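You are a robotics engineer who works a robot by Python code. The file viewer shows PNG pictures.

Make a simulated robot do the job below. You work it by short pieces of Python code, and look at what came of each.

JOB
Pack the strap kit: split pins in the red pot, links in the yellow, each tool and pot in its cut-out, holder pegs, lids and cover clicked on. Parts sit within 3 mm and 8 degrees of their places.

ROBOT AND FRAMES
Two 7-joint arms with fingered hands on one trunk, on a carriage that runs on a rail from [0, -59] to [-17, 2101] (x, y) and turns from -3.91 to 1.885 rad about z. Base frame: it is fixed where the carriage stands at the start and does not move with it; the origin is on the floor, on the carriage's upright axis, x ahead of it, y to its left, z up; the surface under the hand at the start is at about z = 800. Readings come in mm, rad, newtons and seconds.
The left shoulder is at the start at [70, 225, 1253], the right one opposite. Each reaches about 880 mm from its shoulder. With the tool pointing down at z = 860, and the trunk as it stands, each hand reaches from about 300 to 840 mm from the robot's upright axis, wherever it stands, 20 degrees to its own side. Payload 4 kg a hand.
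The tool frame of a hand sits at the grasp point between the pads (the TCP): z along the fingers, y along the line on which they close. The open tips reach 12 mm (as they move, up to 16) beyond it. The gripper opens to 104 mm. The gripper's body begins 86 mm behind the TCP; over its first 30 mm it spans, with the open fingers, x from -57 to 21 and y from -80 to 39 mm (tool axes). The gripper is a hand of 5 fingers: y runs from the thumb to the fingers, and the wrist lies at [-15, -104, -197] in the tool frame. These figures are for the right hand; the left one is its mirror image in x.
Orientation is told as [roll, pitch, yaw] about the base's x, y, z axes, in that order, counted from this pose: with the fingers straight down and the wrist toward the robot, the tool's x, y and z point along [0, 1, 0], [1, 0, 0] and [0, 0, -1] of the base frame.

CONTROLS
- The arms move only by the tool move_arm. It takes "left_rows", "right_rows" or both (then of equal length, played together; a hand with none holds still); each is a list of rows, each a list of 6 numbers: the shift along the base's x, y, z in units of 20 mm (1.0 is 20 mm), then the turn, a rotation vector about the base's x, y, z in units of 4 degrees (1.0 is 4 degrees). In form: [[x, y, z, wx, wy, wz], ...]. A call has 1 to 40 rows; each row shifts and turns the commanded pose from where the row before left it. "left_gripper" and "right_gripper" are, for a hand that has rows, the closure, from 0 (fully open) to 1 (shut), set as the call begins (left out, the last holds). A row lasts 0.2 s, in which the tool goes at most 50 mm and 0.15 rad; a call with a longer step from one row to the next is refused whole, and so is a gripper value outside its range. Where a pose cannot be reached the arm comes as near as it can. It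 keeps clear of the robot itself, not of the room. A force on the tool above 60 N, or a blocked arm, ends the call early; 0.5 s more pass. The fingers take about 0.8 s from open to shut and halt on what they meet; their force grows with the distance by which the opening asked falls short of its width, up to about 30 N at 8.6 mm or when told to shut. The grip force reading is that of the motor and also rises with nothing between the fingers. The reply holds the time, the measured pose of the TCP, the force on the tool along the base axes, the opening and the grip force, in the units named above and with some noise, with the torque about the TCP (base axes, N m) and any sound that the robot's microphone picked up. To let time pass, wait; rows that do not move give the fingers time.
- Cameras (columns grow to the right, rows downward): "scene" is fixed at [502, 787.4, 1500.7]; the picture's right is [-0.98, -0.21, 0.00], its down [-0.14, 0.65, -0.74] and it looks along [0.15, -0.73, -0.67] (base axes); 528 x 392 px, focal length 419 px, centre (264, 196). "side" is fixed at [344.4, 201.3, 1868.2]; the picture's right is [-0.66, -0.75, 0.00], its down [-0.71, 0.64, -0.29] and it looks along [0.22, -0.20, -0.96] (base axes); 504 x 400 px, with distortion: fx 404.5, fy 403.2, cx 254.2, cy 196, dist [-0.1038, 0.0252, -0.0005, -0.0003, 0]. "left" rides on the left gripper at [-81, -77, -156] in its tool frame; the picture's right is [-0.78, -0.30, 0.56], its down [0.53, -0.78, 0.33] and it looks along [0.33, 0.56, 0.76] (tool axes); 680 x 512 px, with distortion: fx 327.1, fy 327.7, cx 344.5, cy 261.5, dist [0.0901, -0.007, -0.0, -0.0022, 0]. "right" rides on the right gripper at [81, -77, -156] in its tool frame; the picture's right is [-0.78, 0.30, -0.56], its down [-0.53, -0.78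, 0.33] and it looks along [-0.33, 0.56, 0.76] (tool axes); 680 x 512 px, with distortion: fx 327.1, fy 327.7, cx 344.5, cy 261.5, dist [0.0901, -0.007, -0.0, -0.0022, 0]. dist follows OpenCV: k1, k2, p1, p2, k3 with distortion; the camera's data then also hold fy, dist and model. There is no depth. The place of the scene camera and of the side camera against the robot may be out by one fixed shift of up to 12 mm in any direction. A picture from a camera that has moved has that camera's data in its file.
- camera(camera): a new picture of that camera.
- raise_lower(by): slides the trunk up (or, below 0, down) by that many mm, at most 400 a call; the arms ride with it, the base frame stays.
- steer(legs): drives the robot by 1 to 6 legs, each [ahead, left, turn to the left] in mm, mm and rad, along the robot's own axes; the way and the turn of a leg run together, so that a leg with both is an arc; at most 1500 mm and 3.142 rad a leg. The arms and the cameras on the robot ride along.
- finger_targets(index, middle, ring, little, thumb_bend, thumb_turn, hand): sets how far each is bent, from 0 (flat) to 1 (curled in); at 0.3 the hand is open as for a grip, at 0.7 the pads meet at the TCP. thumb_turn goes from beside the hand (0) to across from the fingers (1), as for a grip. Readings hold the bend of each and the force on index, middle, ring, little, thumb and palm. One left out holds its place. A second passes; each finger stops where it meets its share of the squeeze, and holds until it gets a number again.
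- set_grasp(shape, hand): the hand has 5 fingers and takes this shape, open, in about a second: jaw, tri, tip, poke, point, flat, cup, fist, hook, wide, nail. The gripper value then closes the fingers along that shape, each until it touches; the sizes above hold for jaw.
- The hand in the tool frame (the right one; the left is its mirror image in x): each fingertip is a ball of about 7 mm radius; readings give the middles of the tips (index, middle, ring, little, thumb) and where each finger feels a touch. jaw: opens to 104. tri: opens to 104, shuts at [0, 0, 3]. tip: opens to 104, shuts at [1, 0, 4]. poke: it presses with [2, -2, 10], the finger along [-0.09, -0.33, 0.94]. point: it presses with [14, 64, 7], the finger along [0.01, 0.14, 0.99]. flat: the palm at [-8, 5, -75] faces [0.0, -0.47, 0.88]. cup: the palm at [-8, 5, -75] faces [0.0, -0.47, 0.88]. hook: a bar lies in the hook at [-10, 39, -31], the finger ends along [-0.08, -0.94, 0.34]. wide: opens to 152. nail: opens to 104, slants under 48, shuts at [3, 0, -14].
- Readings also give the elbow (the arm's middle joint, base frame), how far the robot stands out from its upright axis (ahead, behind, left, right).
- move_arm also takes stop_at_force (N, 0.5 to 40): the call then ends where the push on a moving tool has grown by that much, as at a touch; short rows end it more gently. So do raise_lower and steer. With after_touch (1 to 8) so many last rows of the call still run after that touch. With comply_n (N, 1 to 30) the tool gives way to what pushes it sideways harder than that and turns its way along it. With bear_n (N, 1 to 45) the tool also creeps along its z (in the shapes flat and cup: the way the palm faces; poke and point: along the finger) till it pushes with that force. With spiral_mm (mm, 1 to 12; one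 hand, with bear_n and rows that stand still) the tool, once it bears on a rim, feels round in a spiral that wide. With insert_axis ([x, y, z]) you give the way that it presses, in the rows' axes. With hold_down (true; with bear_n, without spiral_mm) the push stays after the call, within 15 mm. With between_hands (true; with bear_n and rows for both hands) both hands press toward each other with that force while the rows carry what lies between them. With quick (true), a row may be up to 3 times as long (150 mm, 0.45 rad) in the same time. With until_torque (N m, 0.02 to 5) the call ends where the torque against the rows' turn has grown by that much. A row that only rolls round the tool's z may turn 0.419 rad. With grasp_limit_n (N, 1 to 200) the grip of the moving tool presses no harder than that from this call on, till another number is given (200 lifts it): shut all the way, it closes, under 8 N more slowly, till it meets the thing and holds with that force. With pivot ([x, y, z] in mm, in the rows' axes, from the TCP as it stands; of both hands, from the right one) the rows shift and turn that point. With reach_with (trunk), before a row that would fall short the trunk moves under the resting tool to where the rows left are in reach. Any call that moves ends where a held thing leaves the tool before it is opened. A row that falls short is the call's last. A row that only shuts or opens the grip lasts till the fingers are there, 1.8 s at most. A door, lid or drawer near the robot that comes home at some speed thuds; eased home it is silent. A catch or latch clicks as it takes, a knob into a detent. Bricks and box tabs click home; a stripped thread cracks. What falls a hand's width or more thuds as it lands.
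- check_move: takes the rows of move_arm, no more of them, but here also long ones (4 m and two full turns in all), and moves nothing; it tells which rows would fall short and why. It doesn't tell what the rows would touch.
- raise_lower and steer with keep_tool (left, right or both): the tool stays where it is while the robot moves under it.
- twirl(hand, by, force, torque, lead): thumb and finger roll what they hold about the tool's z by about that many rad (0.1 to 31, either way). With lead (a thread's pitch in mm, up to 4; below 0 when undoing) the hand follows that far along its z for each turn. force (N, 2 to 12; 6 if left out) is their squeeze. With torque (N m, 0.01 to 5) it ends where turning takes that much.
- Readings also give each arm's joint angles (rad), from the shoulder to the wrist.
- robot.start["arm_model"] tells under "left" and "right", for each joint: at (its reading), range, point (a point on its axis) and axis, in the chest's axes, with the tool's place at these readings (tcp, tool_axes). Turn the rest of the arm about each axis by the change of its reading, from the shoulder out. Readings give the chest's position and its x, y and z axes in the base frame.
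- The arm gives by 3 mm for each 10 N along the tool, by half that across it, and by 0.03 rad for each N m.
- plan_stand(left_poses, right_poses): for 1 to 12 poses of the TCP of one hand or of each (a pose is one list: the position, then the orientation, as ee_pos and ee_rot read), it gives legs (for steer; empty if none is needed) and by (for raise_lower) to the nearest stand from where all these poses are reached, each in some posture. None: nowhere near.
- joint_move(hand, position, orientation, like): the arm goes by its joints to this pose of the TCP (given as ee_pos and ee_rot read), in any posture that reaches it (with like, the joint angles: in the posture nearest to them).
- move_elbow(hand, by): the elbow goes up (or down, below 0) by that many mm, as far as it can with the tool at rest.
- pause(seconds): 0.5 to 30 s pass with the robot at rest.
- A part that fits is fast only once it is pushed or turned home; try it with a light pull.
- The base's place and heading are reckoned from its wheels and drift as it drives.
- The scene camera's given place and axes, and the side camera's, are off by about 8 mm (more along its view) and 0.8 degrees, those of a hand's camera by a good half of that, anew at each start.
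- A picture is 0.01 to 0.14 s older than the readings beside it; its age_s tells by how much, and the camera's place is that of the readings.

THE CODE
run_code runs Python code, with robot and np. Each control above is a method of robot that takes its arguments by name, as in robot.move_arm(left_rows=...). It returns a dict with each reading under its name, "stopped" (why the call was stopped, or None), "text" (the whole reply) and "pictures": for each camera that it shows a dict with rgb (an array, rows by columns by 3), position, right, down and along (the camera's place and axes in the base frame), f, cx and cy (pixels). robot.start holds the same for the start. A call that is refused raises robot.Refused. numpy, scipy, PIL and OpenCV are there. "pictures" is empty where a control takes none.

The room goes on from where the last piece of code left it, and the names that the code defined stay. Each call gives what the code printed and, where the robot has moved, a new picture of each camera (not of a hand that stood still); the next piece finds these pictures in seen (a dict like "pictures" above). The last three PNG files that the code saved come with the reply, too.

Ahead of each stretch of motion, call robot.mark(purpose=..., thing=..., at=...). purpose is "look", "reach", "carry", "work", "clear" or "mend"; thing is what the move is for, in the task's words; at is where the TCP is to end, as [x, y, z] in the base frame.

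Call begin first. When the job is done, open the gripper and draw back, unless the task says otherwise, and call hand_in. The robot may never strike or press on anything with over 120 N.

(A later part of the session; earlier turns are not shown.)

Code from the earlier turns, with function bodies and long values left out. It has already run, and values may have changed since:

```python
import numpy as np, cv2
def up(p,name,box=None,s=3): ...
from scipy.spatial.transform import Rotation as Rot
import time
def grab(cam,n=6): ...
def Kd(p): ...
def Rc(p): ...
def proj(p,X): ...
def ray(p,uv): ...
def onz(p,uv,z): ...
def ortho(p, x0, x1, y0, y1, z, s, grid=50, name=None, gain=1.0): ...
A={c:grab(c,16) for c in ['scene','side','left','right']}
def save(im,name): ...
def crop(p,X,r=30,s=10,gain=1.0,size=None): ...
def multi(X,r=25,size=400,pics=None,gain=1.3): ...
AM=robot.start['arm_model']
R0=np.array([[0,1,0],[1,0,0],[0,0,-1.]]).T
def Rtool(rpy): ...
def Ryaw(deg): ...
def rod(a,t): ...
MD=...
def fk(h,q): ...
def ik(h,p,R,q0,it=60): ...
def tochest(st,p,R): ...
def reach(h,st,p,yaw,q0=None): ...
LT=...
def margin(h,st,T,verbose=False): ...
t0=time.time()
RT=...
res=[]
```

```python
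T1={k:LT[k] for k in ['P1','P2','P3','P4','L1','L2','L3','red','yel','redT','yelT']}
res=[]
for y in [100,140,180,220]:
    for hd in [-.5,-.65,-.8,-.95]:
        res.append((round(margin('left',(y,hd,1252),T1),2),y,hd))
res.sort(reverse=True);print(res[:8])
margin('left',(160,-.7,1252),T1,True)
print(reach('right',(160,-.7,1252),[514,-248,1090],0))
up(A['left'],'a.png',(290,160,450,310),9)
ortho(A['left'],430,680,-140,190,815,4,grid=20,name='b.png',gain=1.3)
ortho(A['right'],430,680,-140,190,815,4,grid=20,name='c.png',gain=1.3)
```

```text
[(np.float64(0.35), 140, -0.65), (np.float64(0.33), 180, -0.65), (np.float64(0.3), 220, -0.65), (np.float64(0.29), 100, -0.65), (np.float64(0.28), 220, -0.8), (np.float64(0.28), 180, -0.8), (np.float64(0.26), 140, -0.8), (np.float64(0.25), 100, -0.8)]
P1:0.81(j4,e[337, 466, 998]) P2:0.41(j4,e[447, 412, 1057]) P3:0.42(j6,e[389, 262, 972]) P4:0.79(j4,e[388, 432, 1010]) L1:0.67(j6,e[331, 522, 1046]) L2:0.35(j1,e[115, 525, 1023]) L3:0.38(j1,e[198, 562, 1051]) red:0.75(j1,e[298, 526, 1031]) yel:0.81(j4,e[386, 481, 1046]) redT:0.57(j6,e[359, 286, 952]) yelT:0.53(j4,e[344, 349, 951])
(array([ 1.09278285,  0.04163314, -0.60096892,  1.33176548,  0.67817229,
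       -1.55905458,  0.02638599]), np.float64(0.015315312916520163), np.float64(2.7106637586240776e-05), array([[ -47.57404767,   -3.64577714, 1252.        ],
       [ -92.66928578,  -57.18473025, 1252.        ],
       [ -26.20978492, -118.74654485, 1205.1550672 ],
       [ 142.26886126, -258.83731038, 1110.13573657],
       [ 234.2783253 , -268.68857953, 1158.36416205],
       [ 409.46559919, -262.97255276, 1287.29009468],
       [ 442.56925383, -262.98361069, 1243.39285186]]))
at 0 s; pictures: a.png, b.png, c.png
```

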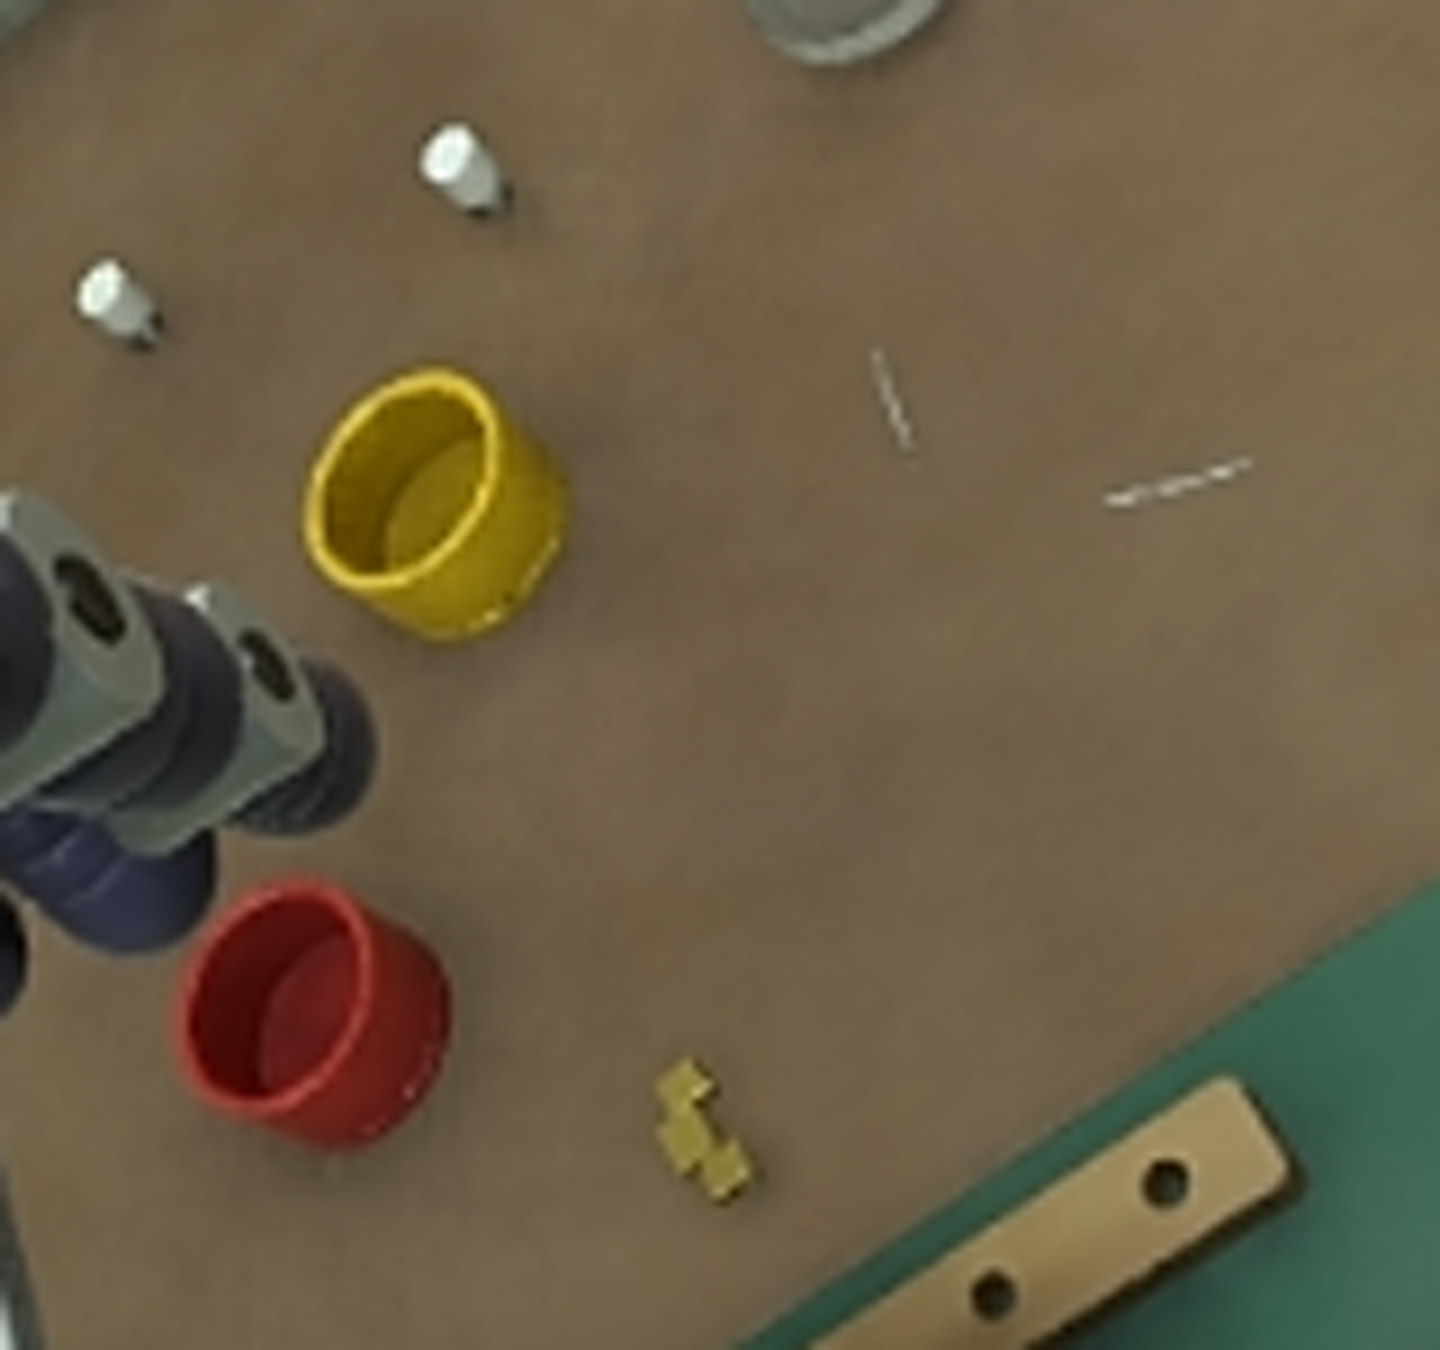

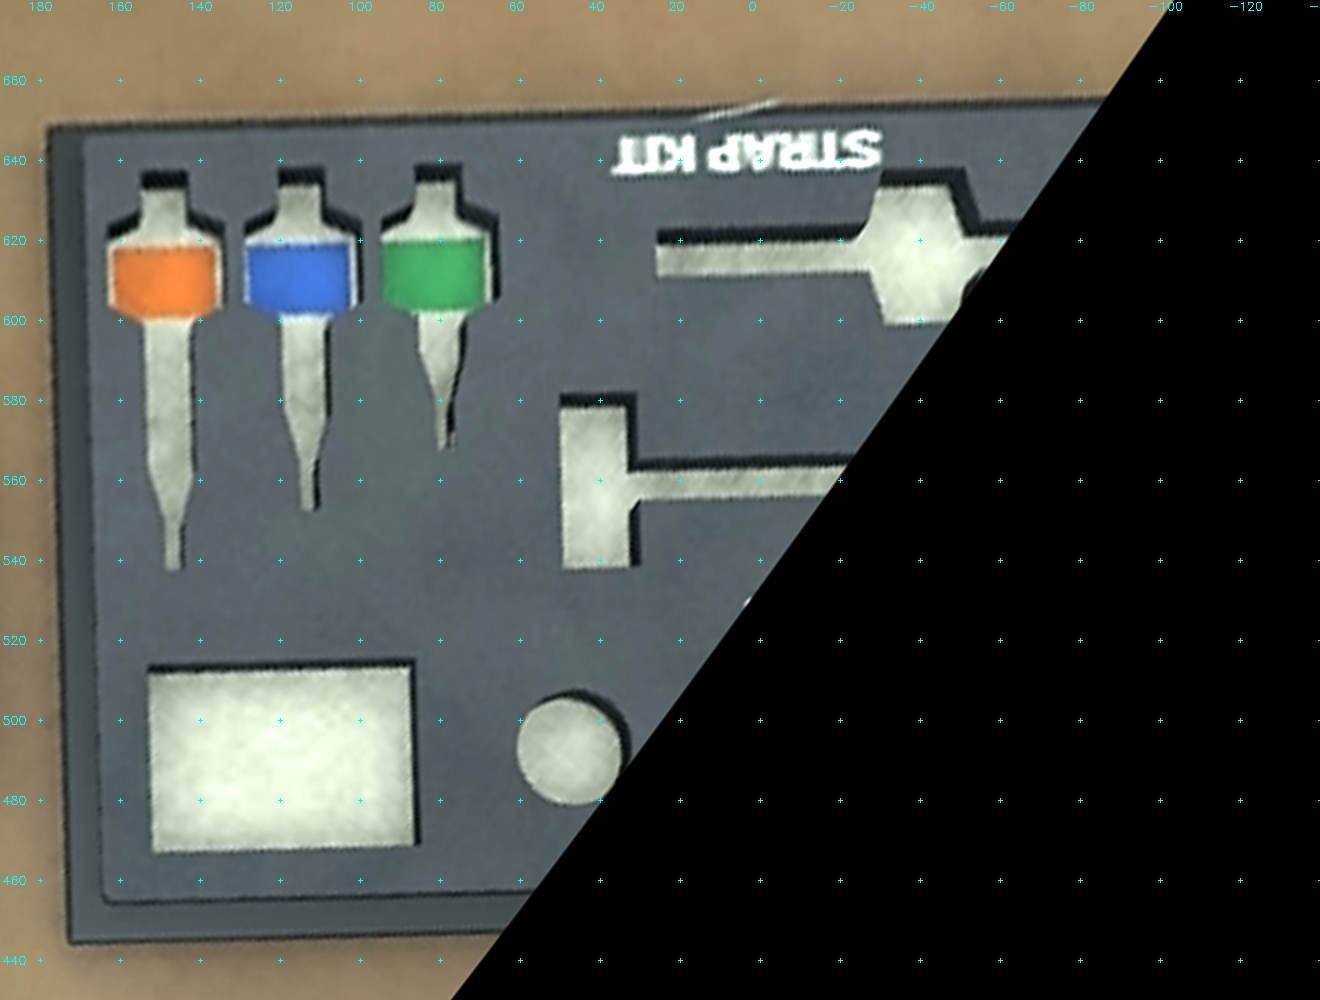

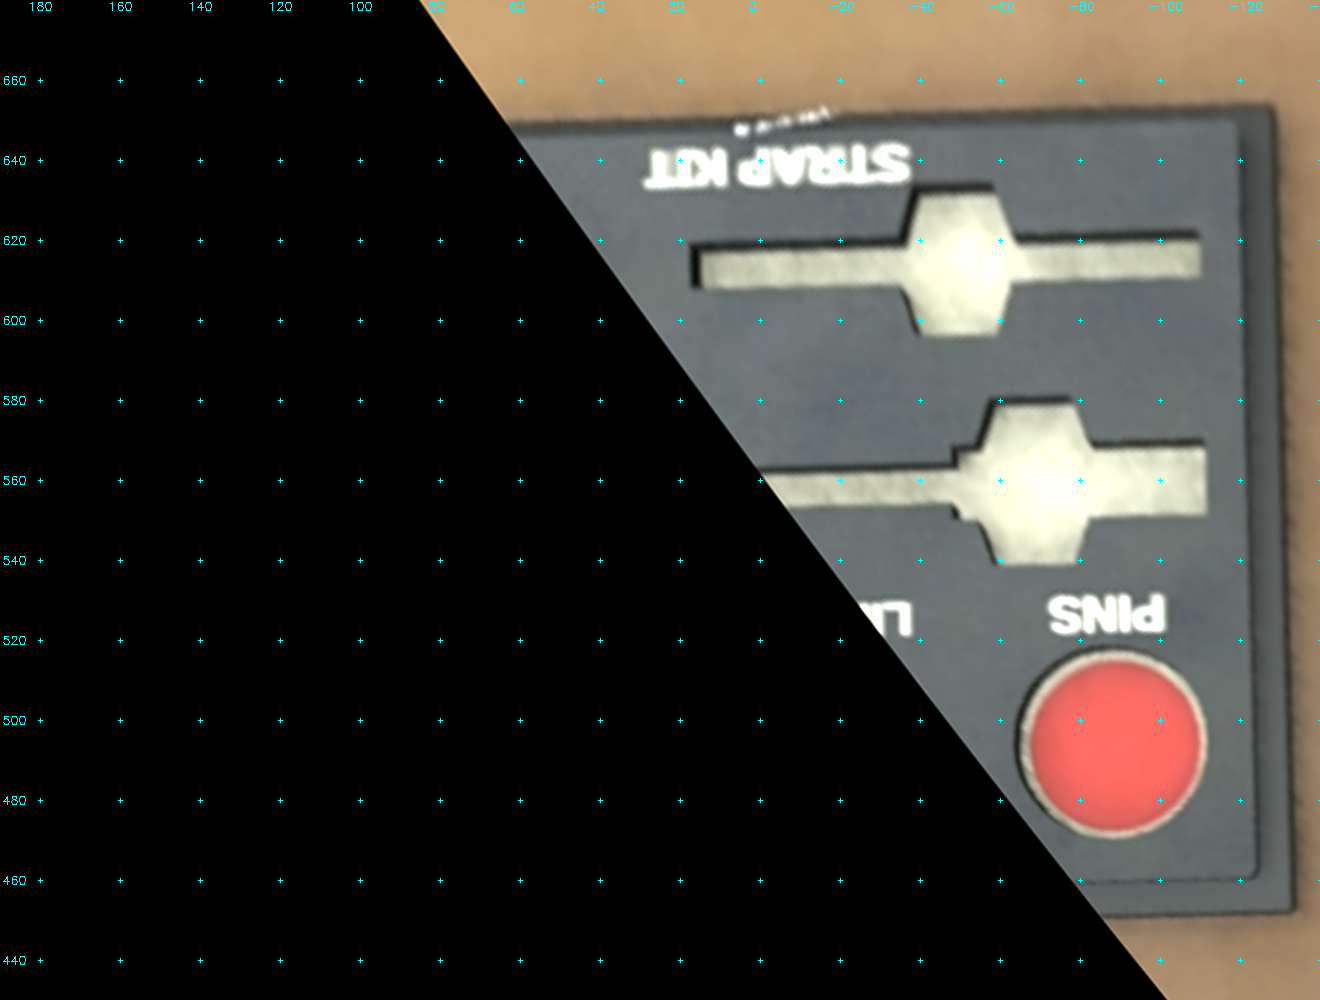

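```python
def show(r,h=None,extra=()):
    print('stopped:',r['stopped'],'t',r.get('t'))
    for hh in ([h] if h else ['left','right']):
        print(hh,'pos',r[hh+'_ee_pos'],'rot',np.degrees(r[hh+'_ee_rot']).round(1).tolist(),'F',r[hh+'_ft_force'],'w',r[hh+'_gripper_width'],'g',r[hh+'_grasp_force'])
        print('   ff',r[hh+'_finger forces'],'tips',r[hh+'_fingertips'][0],r[hh+'_fingertips'][4],'q',r[hh+'_joint angles'],'el',r[hh+'_elbow'])
    base={k for k in robot.start}
    ex={k:v for k,v in r.items() if k not in base}
    if ex: print('   extra',ex)
    print('   chest',r['chest position'],'base',r['robot x, y, heading'])
robot.mark(purpose='reach',thing='split pin',at=[683,218,900])
r=robot.steer(legs=[[-1.3,160,0],[0,0,-0.7]],keep_tool='right')
show(r); print(r['text'])
```

```text
stopped: None t 9.4
left pos [516.3, 66.2, 1069.6] rot [0.0, 0.1, -40.0] F [0.6, -0.5, 0.3] w 103.8 g 0.0
   ff [0.0, 0.0, 0.0, 0.0, 0.1, 0.1] tips [-6.2, 58.0, 3.0] [0.1, -59.0, 2.3] q [0.489, 0.703, -0.15, 2.368, 0.712, -1.944, 0.621] el [443.2, 362.9, 1031.2]
right pos [515.6, -245.6, 1090.0] rot [-0.1, 0.1, 0.2] F [0.2, 0.1, 1.2] w 103.4 g 0.0
   ff [0.0, 0.0, 0.1, 0.0, 0.1, 0.0] tips [5.9, 58.4, 3.6] [0.2, -58.3, 1.6] q [1.08, 0.017, -0.574, 1.33, 0.649, -1.573, 0.009] el [145.7, -253.7, 1109.6]
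   chest [-1.1, 157.9, 1252.6] base [-1.8, 156.1, -0.695]
t: 9.4
left_ee_pos: [516.3, 66.2, 1069.6]
left_ee_rot: [0.0, 0.001, -0.698]
left_ft_force: [0.6, -0.5, 0.3]
left_moment: [-0.01, 0.05, 0.02]
left_gripper_width: 103.8
left_grasp_force: 0.0
left_shape: jaw
left_bend: [0.3, 0.3, 0.3, 0.3, 0.3, 0.97]
left_finger forces: [0.0, 0.0, 0.0, 0.0, 0.1, 0.1]
left_fingertips: [[-6.2, 58.0, 3.0], [10.7, 58.7, 4.2], [28.0, 60.2, -0.5], [43.2, 57.0, -18.3], [0.1, -59.0, 2.3]]
left_joint angles: [0.489, 0.703, -0.15, 2.368, 0.712, -1.944, 0.621]
left_elbow: [443.2, 362.9, 1031.2]
right_ee_pos: [515.6, -245.6, 1090.0]
right_ee_rot: [-0.001, 0.002, 0.004]
right_ft_force: [0.2, 0.1, 1.2]
right_moment: [0.0, -0.02, 0.03]
right_gripper_width: 103.4
right_grasp_force: 0.0
right_shape: jaw
right_bend: [0.3, 0.3, 0.3, 0.3, 0.3, 0.97]
right_finger forces: [0.0, 0.0, 0.1, 0.0, 0.1, 0.0]
right_fingertips: [[5.9, 58.4, 3.6], [-11.3, 59.1, 4.4], [-28.3, 59.3, -0.1], [-43.9, 56.4, -18.6], [0.2, -58.3, 1.6]]
right_joint angles: [1.08, 0.017, -0.574, 1.33, 0.649, -1.573, 0.009]
right_elbow: [145.7, -253.7, 1109.6]
trunk travel left (down, up): [-748.0, 192.0]
robot x, y, heading: [-1.8, 156.1, -0.695]
stands out: [737.0, 1499.0, 1727.0, 415.0]
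chest position: [-1.1, 157.9, 1252.6]
chest axes: [[0.7662, -0.6427, 0.0], [0.6427, 0.7662, 0.0001], [-0.0001, -0.0001, 1.0]]
at 9 s; pictures: scene, left, side
```

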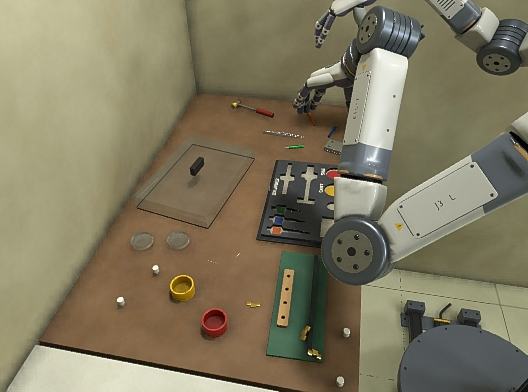

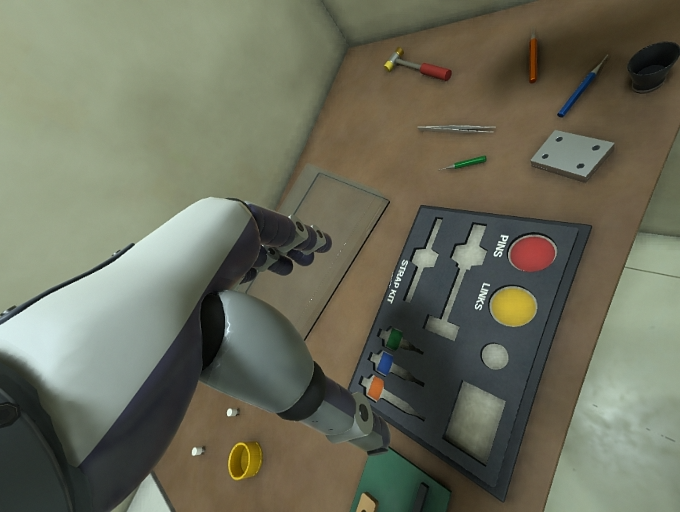

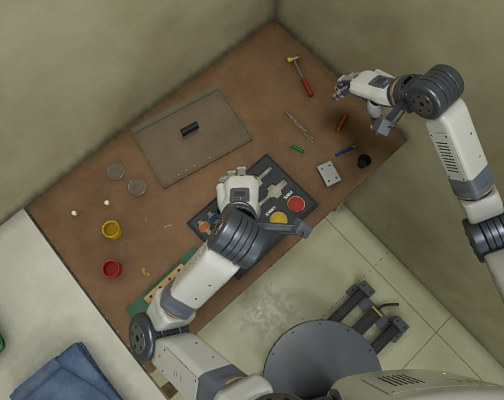

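```python
PICS={}
def grab(cam,n=6,name=None):
    ims=[];ps=[];Rs=[]
    for i in range(n):
        p=robot.camera(camera=cam)['pictures'][cam]; ims.append(p['rgb'].astype(np.float32)); ps.append(p['position']); Rs.append(Rc(p))
    p=dict(p); p['rgb']=np.clip(np.mean(ims,0)+.5,0,255).astype(np.uint8); p['cam']=cam
    p['position']=np.mean(ps,0); p['psd']=np.std(ps,0)
    U,_,Vt=np.linalg.svd(np.mean(Rs,0)); R=U@Vt; p['right'],p['down'],p['along']=R; p['rsd']=np.std(Rs,0).max()
    if name: PICS[name]=p
    return p
for c in A: A[c]['cam']=c; PICS[c[0:2]+'0']=A[c]
l1=grab('left',10,'le1'); r1=grab('right',10,'ri1'); grab('side',8,'si1'); grab('scene',8,'sc1')
print(l1['position'],l1['psd'],l1['rsd'],r1['position'],A['right']['position'])
ortho(l1,430,680,-140,190,815,4,grid=20,name='a.png',gain=1.3)
ortho(r1,430,680,-140,190,815,4,grid=20,name='b.png',gain=1.3)
up(l1,'c.png',(400,30,680,200),5)
```

```text
[ 404.3   54.3 1225.3] [5.68434189e-14 0.00000000e+00 2.27373675e-13] 1.1102230246251565e-16 [ 439.5 -162.8 1246. ] [ 436.8 -166.1 1245.4]
at 9 s; pictures: a.png, b.png, c.png
```

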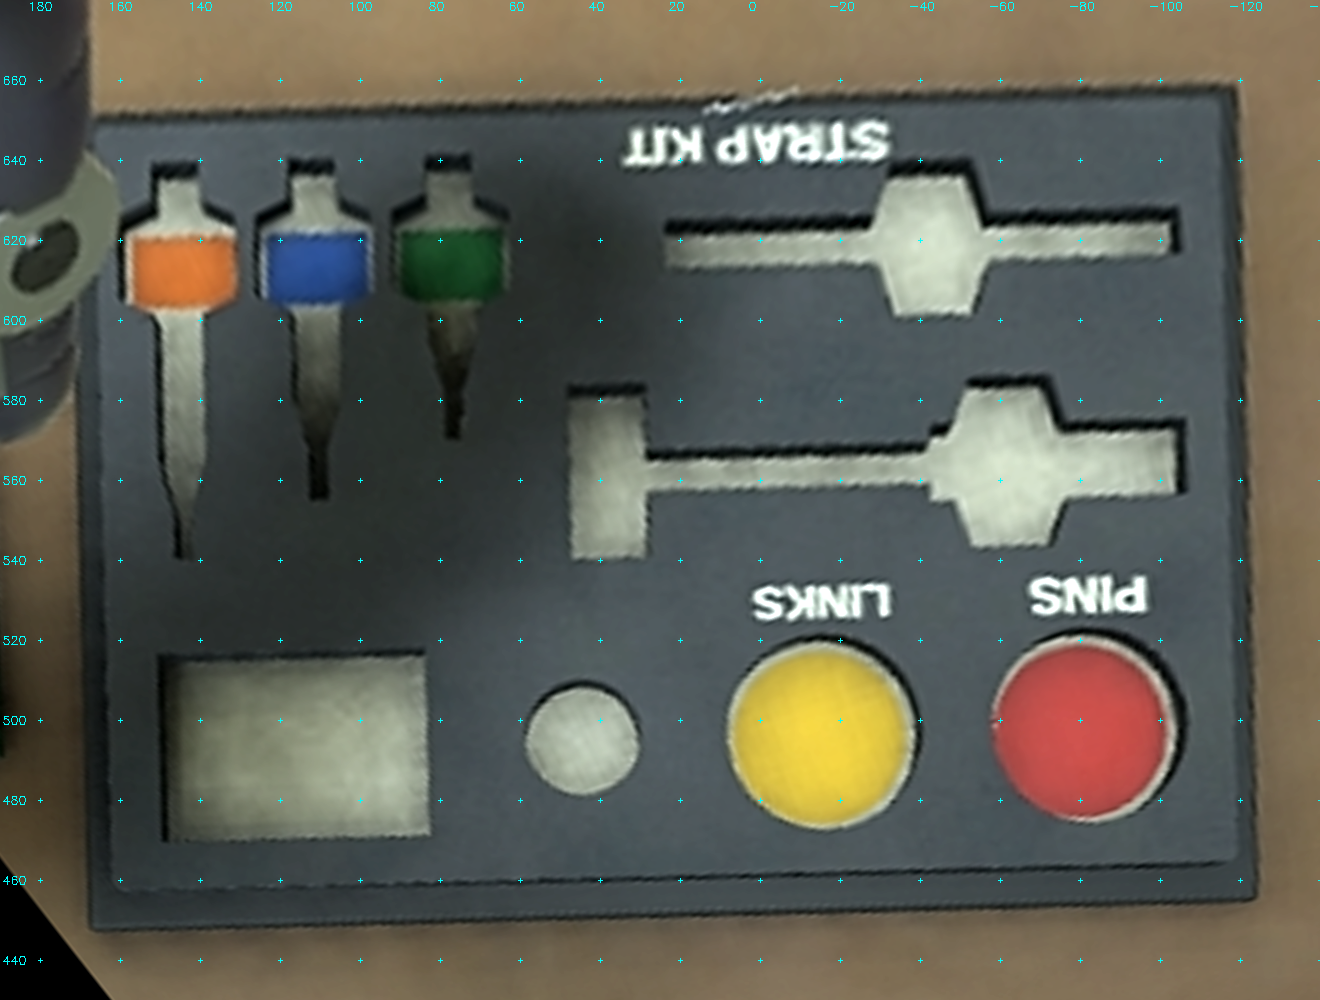

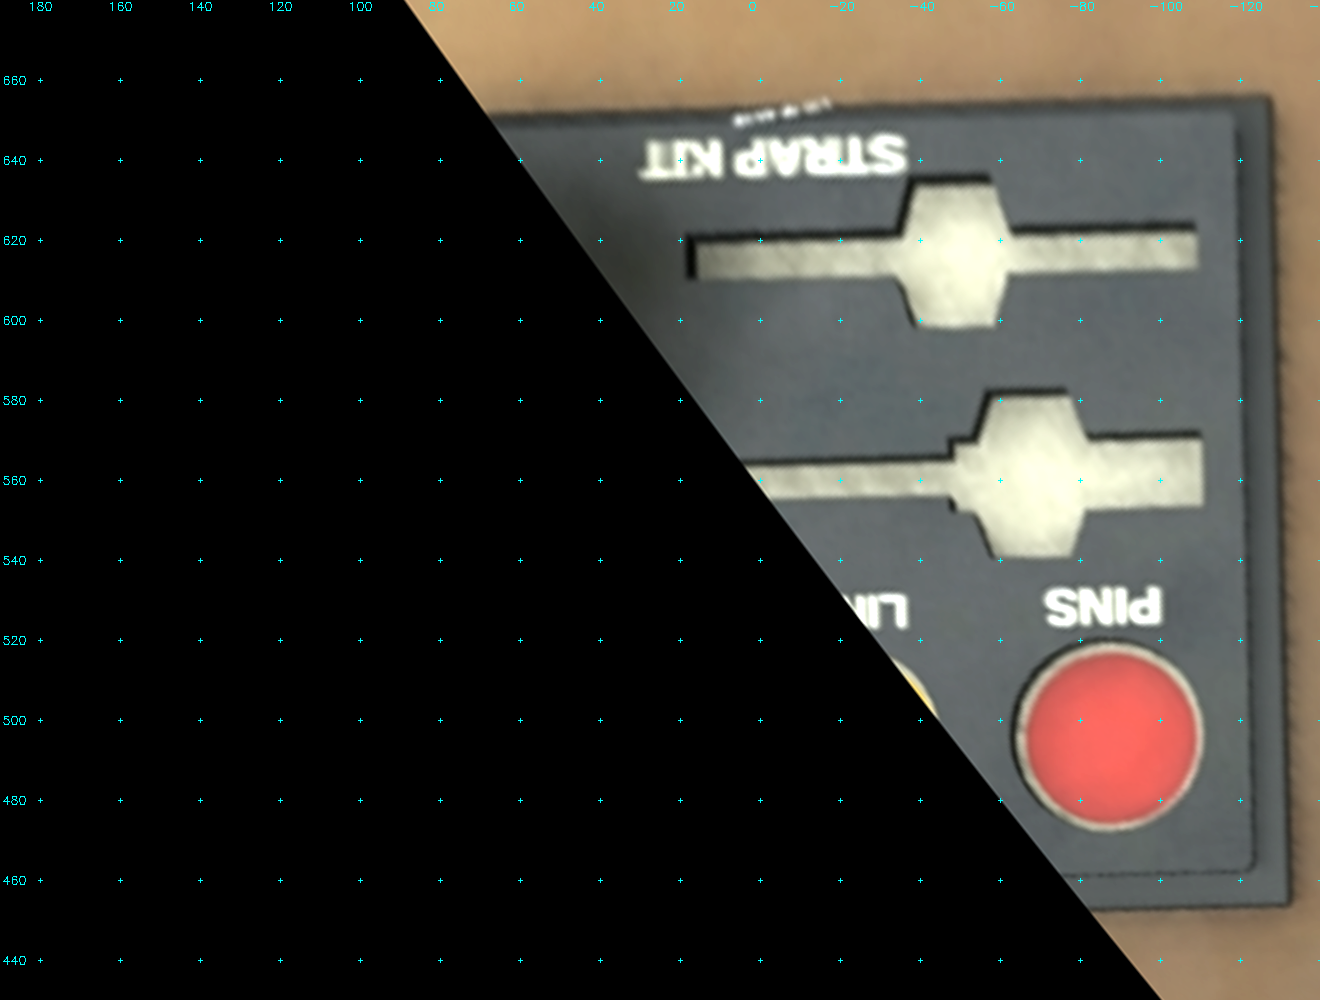

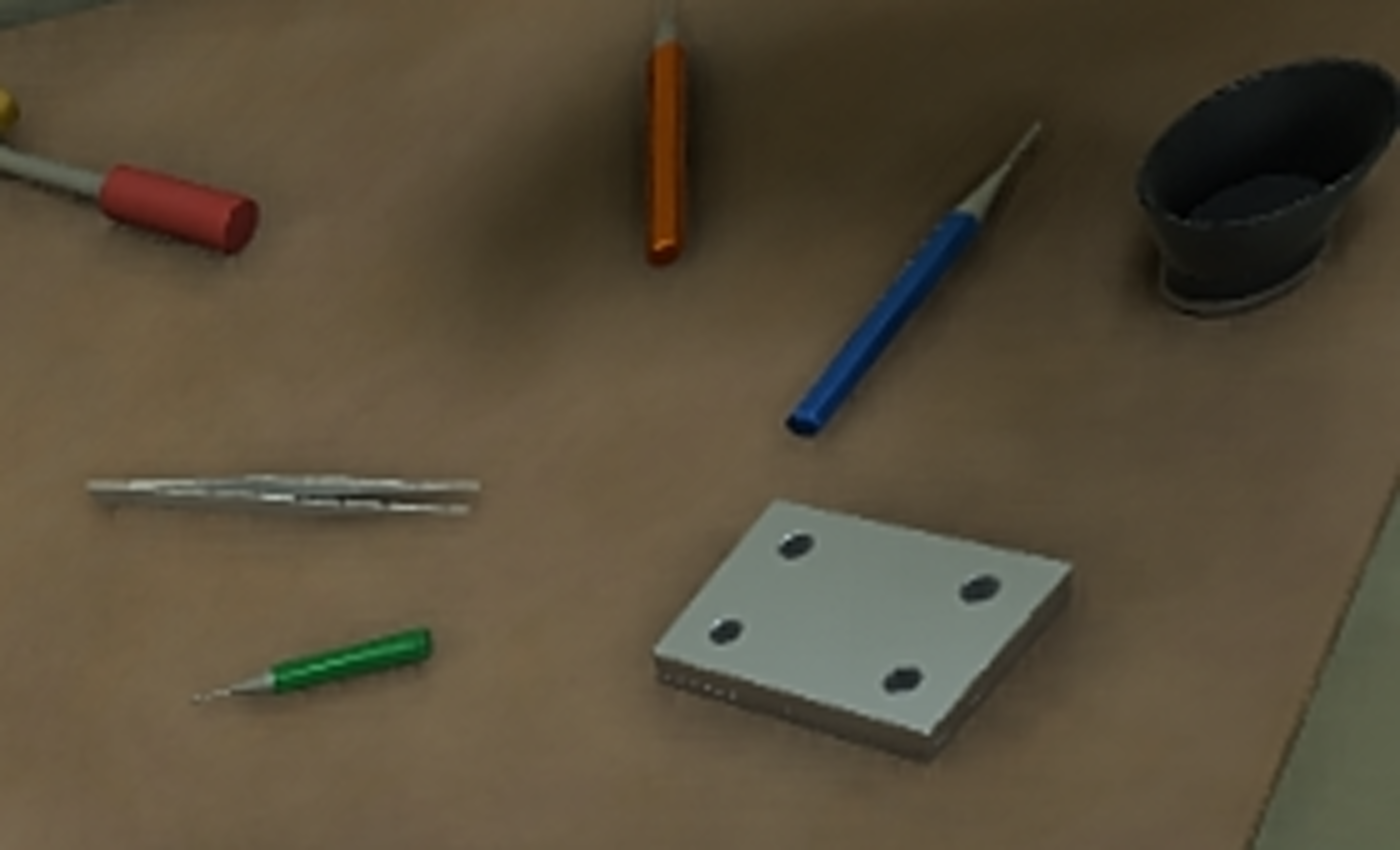

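```python
from scipy.interpolate import splprep, splev
ST={'r':r}
LOG=[]
def upd(r):
    if 'left_ee_pos' in r: ST['r']=r; LOG.append({k:v for k,v in r.items() if k!='pictures'})
    return r
def pose(h): r=ST['r']; return np.array(r[h+'_ee_pos'],float),Rtool(r[h+'_ee_rot'])
def yawof(R): return np.degrees(np.arctan2(R[1,1],R[0,1]))
def bez(P,n=400):
    # polyline with rounded corners
    P=[np.array(p,float) for p in P]
    if len(P)==2: return np.linspace(P[0],P[1],n)
    out=[P[0][None]]
    for i in range(1,len(P)-1):
        a,b,c=P[i-1],P[i],P[i+1]
        la=np.linalg.norm(b-a);lc=np.linalg.norm(c-b)
        ra=min(60,la*(0.5 if i>1 else 0.6)); rc=min(60,lc*(0.5 if i<len(P)-2 else 0.6))
        s=b+(a-b)/max(la,1e-9)*ra; e=b+(c-b)/max(lc,1e-9)*rc
        out.append(np.linspace(out[-1][-1],s,60)); t=np.linspace(0,1,60)[:,None]
        out.append((1-t)**2*s+2*t*(1-t)*b+t*t*e)
    out.append(np.linspace(out[-1][-1],P[-1],60))
    return np.vstack(out)
def mkrows(h,pts,R1=None,dyaw=None,vmax=38,wmax=0.135,turn=(0,1),start=None,nmin=2,ease=True):
    p0,Rs=pose(h) if start is None else start
    C=bez([p0]+list(pts)); d=np.r_[0,np.cumsum(np.linalg.norm(np.diff(C,axis=0),axis=1))]; L=d[-1]
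    if R1 is None: R1=Rs
    if dyaw is None:
        rv=Rot.from_matrix(R1@Rs.T).as_rotvec(); yz=0
    else:
        yz=np.radians(dyaw); rv=Rot.from_matrix(rod(np.array([0,0,1.]),-yz)@R1@Rs.T).as_rotvec()
    ang=np.linalg.norm(rv+np.array([0,0,yz]))
    u=np.linspace(0,1,600); fr=np.clip((u-turn[0])/(turn[1]-turn[0]),0,1)
    cost=np.r_[0,np.cumsum(np.maximum(L*np.diff(u)/vmax,ang*np.diff(fr)/wmax)+1e-9)]
    T=cost[-1]
    n=max(nmin,int(np.ceil(T+(1.4 if ease else 0))))
    while True:
        w=np.ones(n)
        if ease and n>=4: w[0]=.45;w[-1]=.35;w[-2]=.8;w[1]=.9
        elif ease and n>=2: w[-1]=.5
        if T/w.sum()<=1.05: break
        n+=1
    cs=np.r_[0,np.cumsum(w)]/w.sum()*T
    us=np.interp(cs,cost,u); fs=np.interp(cs,cost,fr)
    P=np.stack([np.interp(us*L,d,C[:,k]) for k in range(3)],1) if L>1e-6 else np.repeat(p0[None],n+1,0)
    RR=[rod(np.array([0,0,1.]),yz*f)@Rot.from_rotvec(rv*f).as_matrix()@Rs for f in fs]
    rows=[list(np.r_[(P[i+1]-P[i])/20,np.degrees(Rot.from_matrix(RR[i+1]@RR[i].T).as_rotvec())/4]) for i in range(n)]
    return [[float(x) for x in r] for r in rows]
def check(h,rows):
    c=robot.check_move(**{h+'_rows':rows}); return c['text']
def mv(h,rows,g=None,**kw):
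    a={h+'_rows':rows}
    if g is not None: a[h+'_gripper']=float(g)
    return upd(robot.move_arm(**a,**kw))
def go(h,pts,R1=None,g=None,force=False,kw={},**k):
    rows=mkrows(h,pts,R1,**k)
    t=check(h,rows)
    if not t.startswith('every row') and not force:
        print('CHECK:',t); raise RuntimeError('unreachable')
    return mv(h,rows,g,**kw)
def snap(h,name,n=8):
    p=grab(h,n,name); p['r']=LOG[-1] if LOG else None; return p
robot.mark(purpose='reach',thing='split pin',at=[683,218,860])
r=upd(robot.set_grasp(shape='nail',hand='left')); show(r,'left'); print(r['left_fingertips'],r['left_bend'])
r=go('left',[[683,218,860]],Ryaw(-24),g=0.88); show(r,'left'); print(r['left_fingertips'],r['left_bend'])
l2=snap('left','le2')
up(l2,'a.png',(220,120,680,440),3.5)
```

```text
stopped: None t 10.3
left pos [516.3, 66.5, 1069.6] rot [0.0, 0.1, -40.0] F [0.1, 0.3, -0.8] w 103.4 g 0.0
   ff [0.1, 0.0, 0.0, 0.0, 0.1, 0.0] tips [-0.4, 58.2, 3.4] [0.1, -59.0, 2.3] q [0.489, 0.703, -0.15, 2.368, 0.71, -1.944, 0.623] el [443.2, 362.9, 1031.2]
   chest [-1.0, 158.0, 1252.6] base [-1.8, 156.1, -0.695]
[[-0.4, 58.2, 3.4], [8.9, -2.7, -42.1], [24.9, -8.2, -49.8], [37.0, -8.4, -55.8], [0.1, -59.0, 2.3]] [0.3, 0.9, 0.92, 0.92, 0.3, 0.97]
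stopped: None t 12.8
left pos [680.7, 218.5, 857.8] rot [-0.1, 0.0, -24.2] F [-0.5, 0.2, -0.6] w 12.9 g 0.0
   ff [0.0, 0.0, 0.1, 0.0, 0.0, 0.1] tips [-2.7, 13.1, -13.7] [-3.1, -13.9, -14.9] q [-0.131, 0.862, 0.127, 1.799, 0.63, -1.084, 0.417] el [358.0, 490.3, 1032.4]
   extra {"left joints allow a turn about the tool's z of": [3.316, -3.665]}
   chest [-1.0, 158.1, 1252.1] base [-1.8, 156.1, -0.695]
[[-2.7, 13.1, -13.7], [8.9, -4.4, -47.8], [25.3, -7.3, -55.7], [37.2, -7.6, -62.0], [-3.1, -13.9, -14.9]] [0.73, 0.93, 0.95, 0.96, 0.5, 1.0]
at 13 s; pictures: scene, left, side, a.png
```

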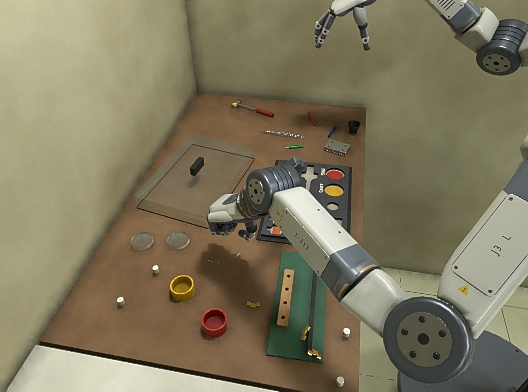

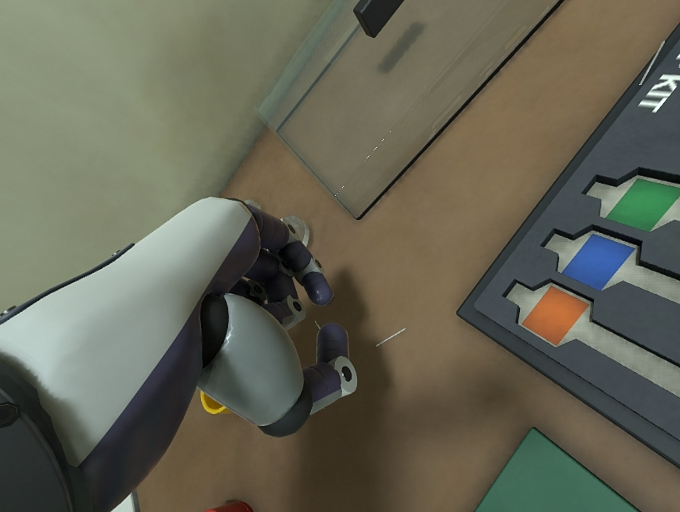

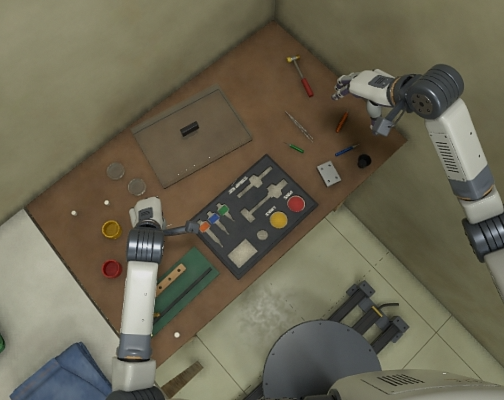

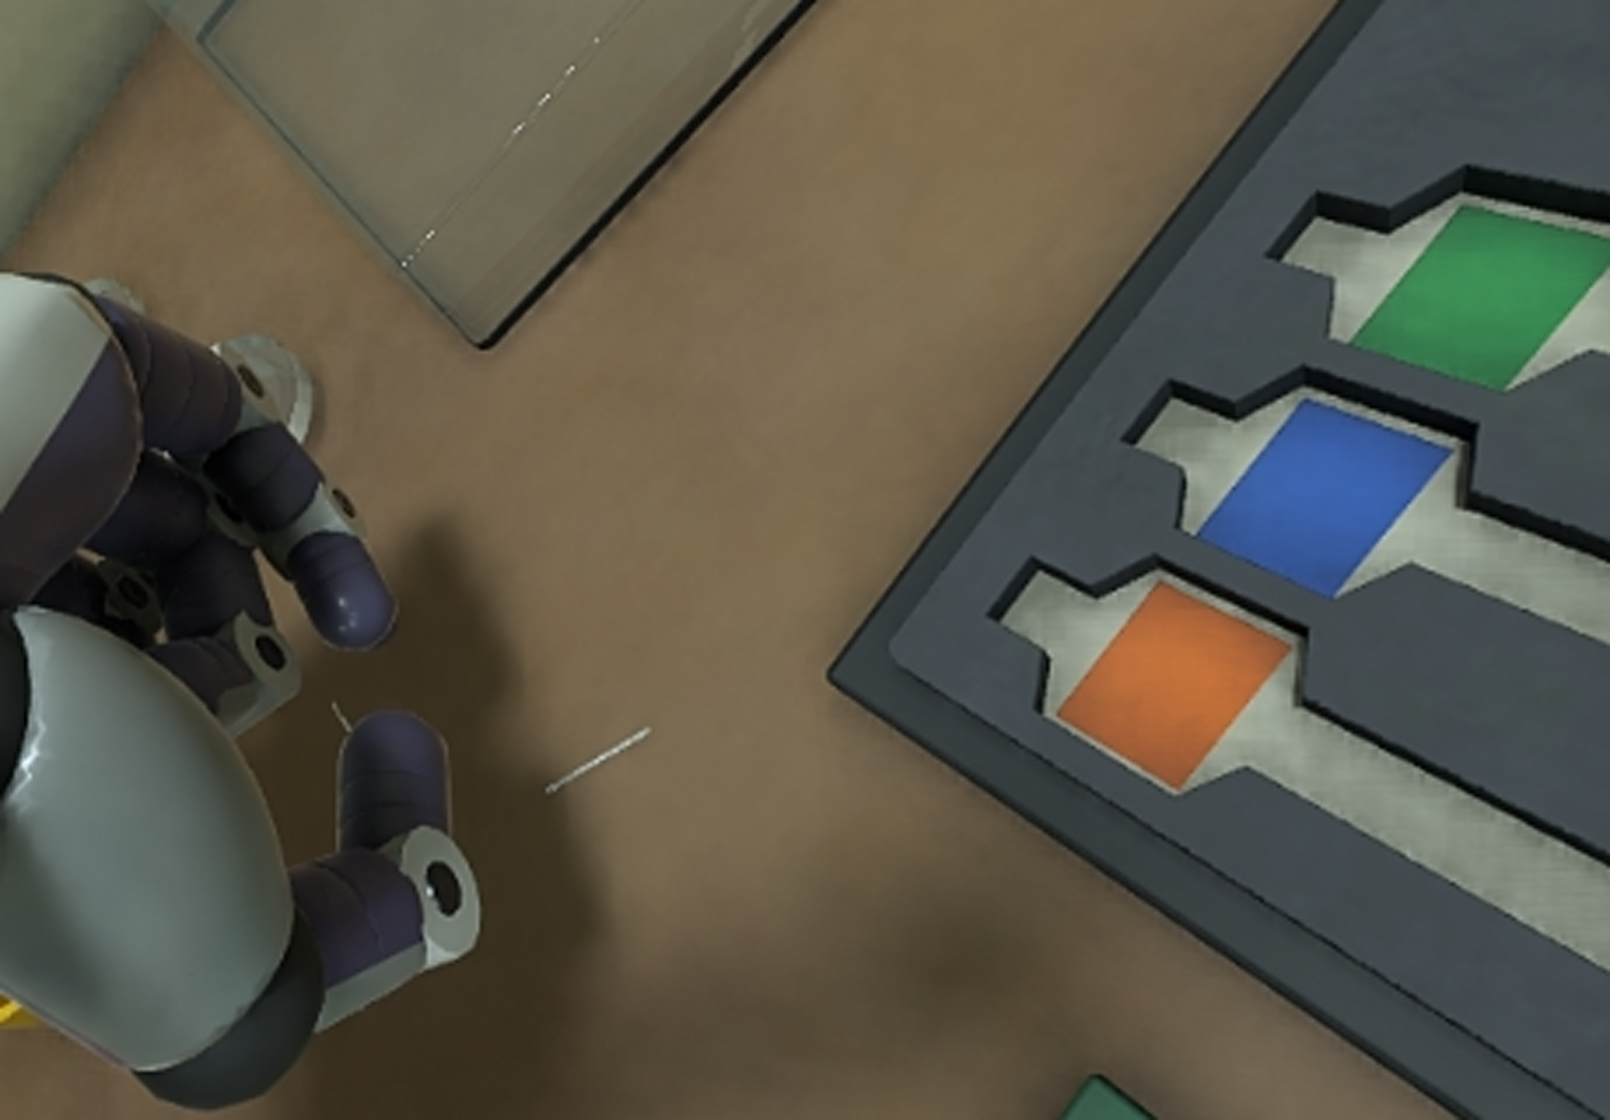

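```python
def px2xy(pts,sh=(0,0)): a=np.array(pts,float)+sh; return np.c_[680-(a[:,1]+.5)/4,190-(a[:,0]+.5)/4]
POLY={
'or':px2xy([(140,172),(187,170),(188,213),(223,227),(225,308),(193,322),(196,470),(184,530),(184,569),(166,570),(165,530),(148,472),(144,323),(109,309),(107,230),(141,215)],(11,-9)),
'bl':px2xy([(277,169),(324,167),(325,209),(360,224),(362,304),(329,318),(330,412),(318,470),(319,510),(301,511),(300,471),(283,413),(281,319),(246,306),(244,226),(278,211)],(11,-10)),
'gr':px2xy([(414,165),(461,163),(462,205),(498,219),(500,299),(466,313),(467,350),(454,408),(455,448),(437,449),(437,409),(419,351),(418,315),(383,302),(381,221),(415,207)],(10,-10)),
'ha':px2xy([(568,383),(646,381),(647,449),(929,441),(929,426),(953,425),(967,377),(1047,374),(1064,421),(1185,418),(1187,492),(1066,496),(1051,544),(971,547),(955,499),(931,500),(930,483),(648,491),(649,557),(571,559)]),
'tw':px2xy([(665,220),(872,213),(886,161),(969,159),(986,210),(1179,205),(1180,252),(988,259),(973,314),(893,317),(876,263),(666,269)]),
'ho':px2xy([(158,656),(426,649),(430,834),(162,841)])}
CIRC={'lo':np.r_[px2xy([(583,738)])[0],14.5],'ye':np.r_[px2xy([(824,732)])[0],24.2],'re':np.r_[px2xy([(1090,726)])[0],24.2]}
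def overlay(p,curves,box=None,s=3,gain=1.2,col=(255,0,255)):
    box=box or (0,0,p['rgb'].shape[1],p['rgb'].shape[0])
    M=np.array([[1/s,0,box[0]],[0,1/s,box[1]]],np.float32)
    im=cv2.warpAffine(p['rgb'],M,(int((box[2]-box[0])*s),int((box[3]-box[1])*s)),flags=cv2.INTER_CUBIC|cv2.WARP_INVERSE_MAP)
    im=np.clip(im*gain,0,255).astype(np.uint8)
    for c in curves:
        c=np.asarray(c,float)
        uv=proj(p,c) if c.shape[-1]==3 else c
        uv=(uv.reshape(-1,2)-box[:2])*s
        if (np.abs(uv)>2e4).any(): continue
        if len(uv)==1: cv2.circle(im,tuple(np.round(uv[0]).astype(int)),2,col,-1)
        else: cv2.polylines(im,[np.round(uv*16).astype(np.int32)],False,col,1,cv2.LINE_AA,4)
    return im
def circ(c,r,z,n=60): t=np.linspace(0,2*np.pi,n+1); return np.c_[c[0]+r*np.cos(t),c[1]+r*np.sin(t),np.full(n+1,z)]
def dens(P,step=5):
    P=np.asarray(P,float); return np.vstack([np.linspace(P[i],P[i+1],max(2,int(np.linalg.norm(P[i+1]-P[i])/step)+1)) for i in range(len(P)-1)])
def traycurves(z): return [dens(np.c_[np.vstack([P,P[:1]]),np.full(len(P)+1,z)]) for P in POLY.values()]+[circ(c,c[2],z) for c in CIRC.values()]
def ballcurve(p,C,r):
    d=C-p['position']; d/=np.linalg.norm(d); a=np.cross(d,[0,0,1.]); a/=np.linalg.norm(a); b=np.cross(d,a); t=np.linspace(0,2*np.pi,41)[:,None]
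    return C+r*(np.cos(t)*a+np.sin(t)*b)
def tipsW(r,h): return np.array(r[h+'_ee_pos'])+np.array(r[h+'_fingertips'])@Rtool(r[h+'_ee_rot']).T
for k in ['le0','ri0']: PICS[k]['r']={a:b for a,b in robot.start.items() if a!='pictures'}
r_drive={'left_ee_pos':[516.3,66.2,1069.6],'left_ee_rot':[0,0.001,-0.698],'right_ee_pos':[515.6,-245.6,1090.0],'right_ee_rot':[-0.001,0.002,0.004],'left_fingertips':robot.start['left_fingertips'],'right_fingertips':robot.start['right_fingertips']}
for k in ['le1','ri1']: PICS[k]['r']=r_drive
T=tipsW(l2['r'],'left')
save(overlay(l2,traycurves(815)+[ballcurve(l2,t,7) for t in T],(260,130,680,420),3.7),'a.png')
p=PICS['le0'];T=tipsW(p['r'],'left');a=overlay(p,[ballcurve(p,t,7) for t in T],(260,210,400,470),4,1.6)
p=PICS['ri0'];T=tipsW(p['r'],'right');b=overlay(p,[ballcurve(p,t,7) for t in T],(280,210,420,470),4,1.4)
save(np.hstack([a,b]),'b.png')
for k in ['le0','le1','le2','ri0','ri1']:
    p=PICS[k];h=p['cam'];R=Rtool(p['r'][h+'_ee_rot']);print(k,(R.T@(p['position']-p['r'][h+'_ee_pos'])).round(2),(Rc(p)@R).round(4).tolist())
```

```text
le0 [ -81.22  -75.93 -155.88] [[-0.7761, -0.2976, 0.5561], [0.5354, -0.7769, 0.3313], [0.3334, 0.5549, 0.7623]]
le1 [ -81.1   -78.31 -155.62] [[-0.7761, -0.2964, 0.5566], [0.5353, -0.7763, 0.333], [0.3334, 0.5564, 0.7611]]
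le2 [ -81.31  -77.96 -157.62] [[-0.7768, -0.2944, 0.5566], [0.5337, -0.7769, 0.3339], [0.3342, 0.5565, 0.7607]]
ri0 [  81.96  -77.24 -155.2 ] [[-0.776, 0.2963, -0.5569], [-0.5341, -0.7781, 0.3304], [-0.3355, 0.5538, 0.762]]
ri1 [  82.95  -76.08 -155.93] [[-0.777, 0.2951, -0.5561], [-0.5342, -0.7764, 0.3344], [-0.3331, 0.5569, 0.7609]]
at 13 s; pictures: a.png, b.png
```

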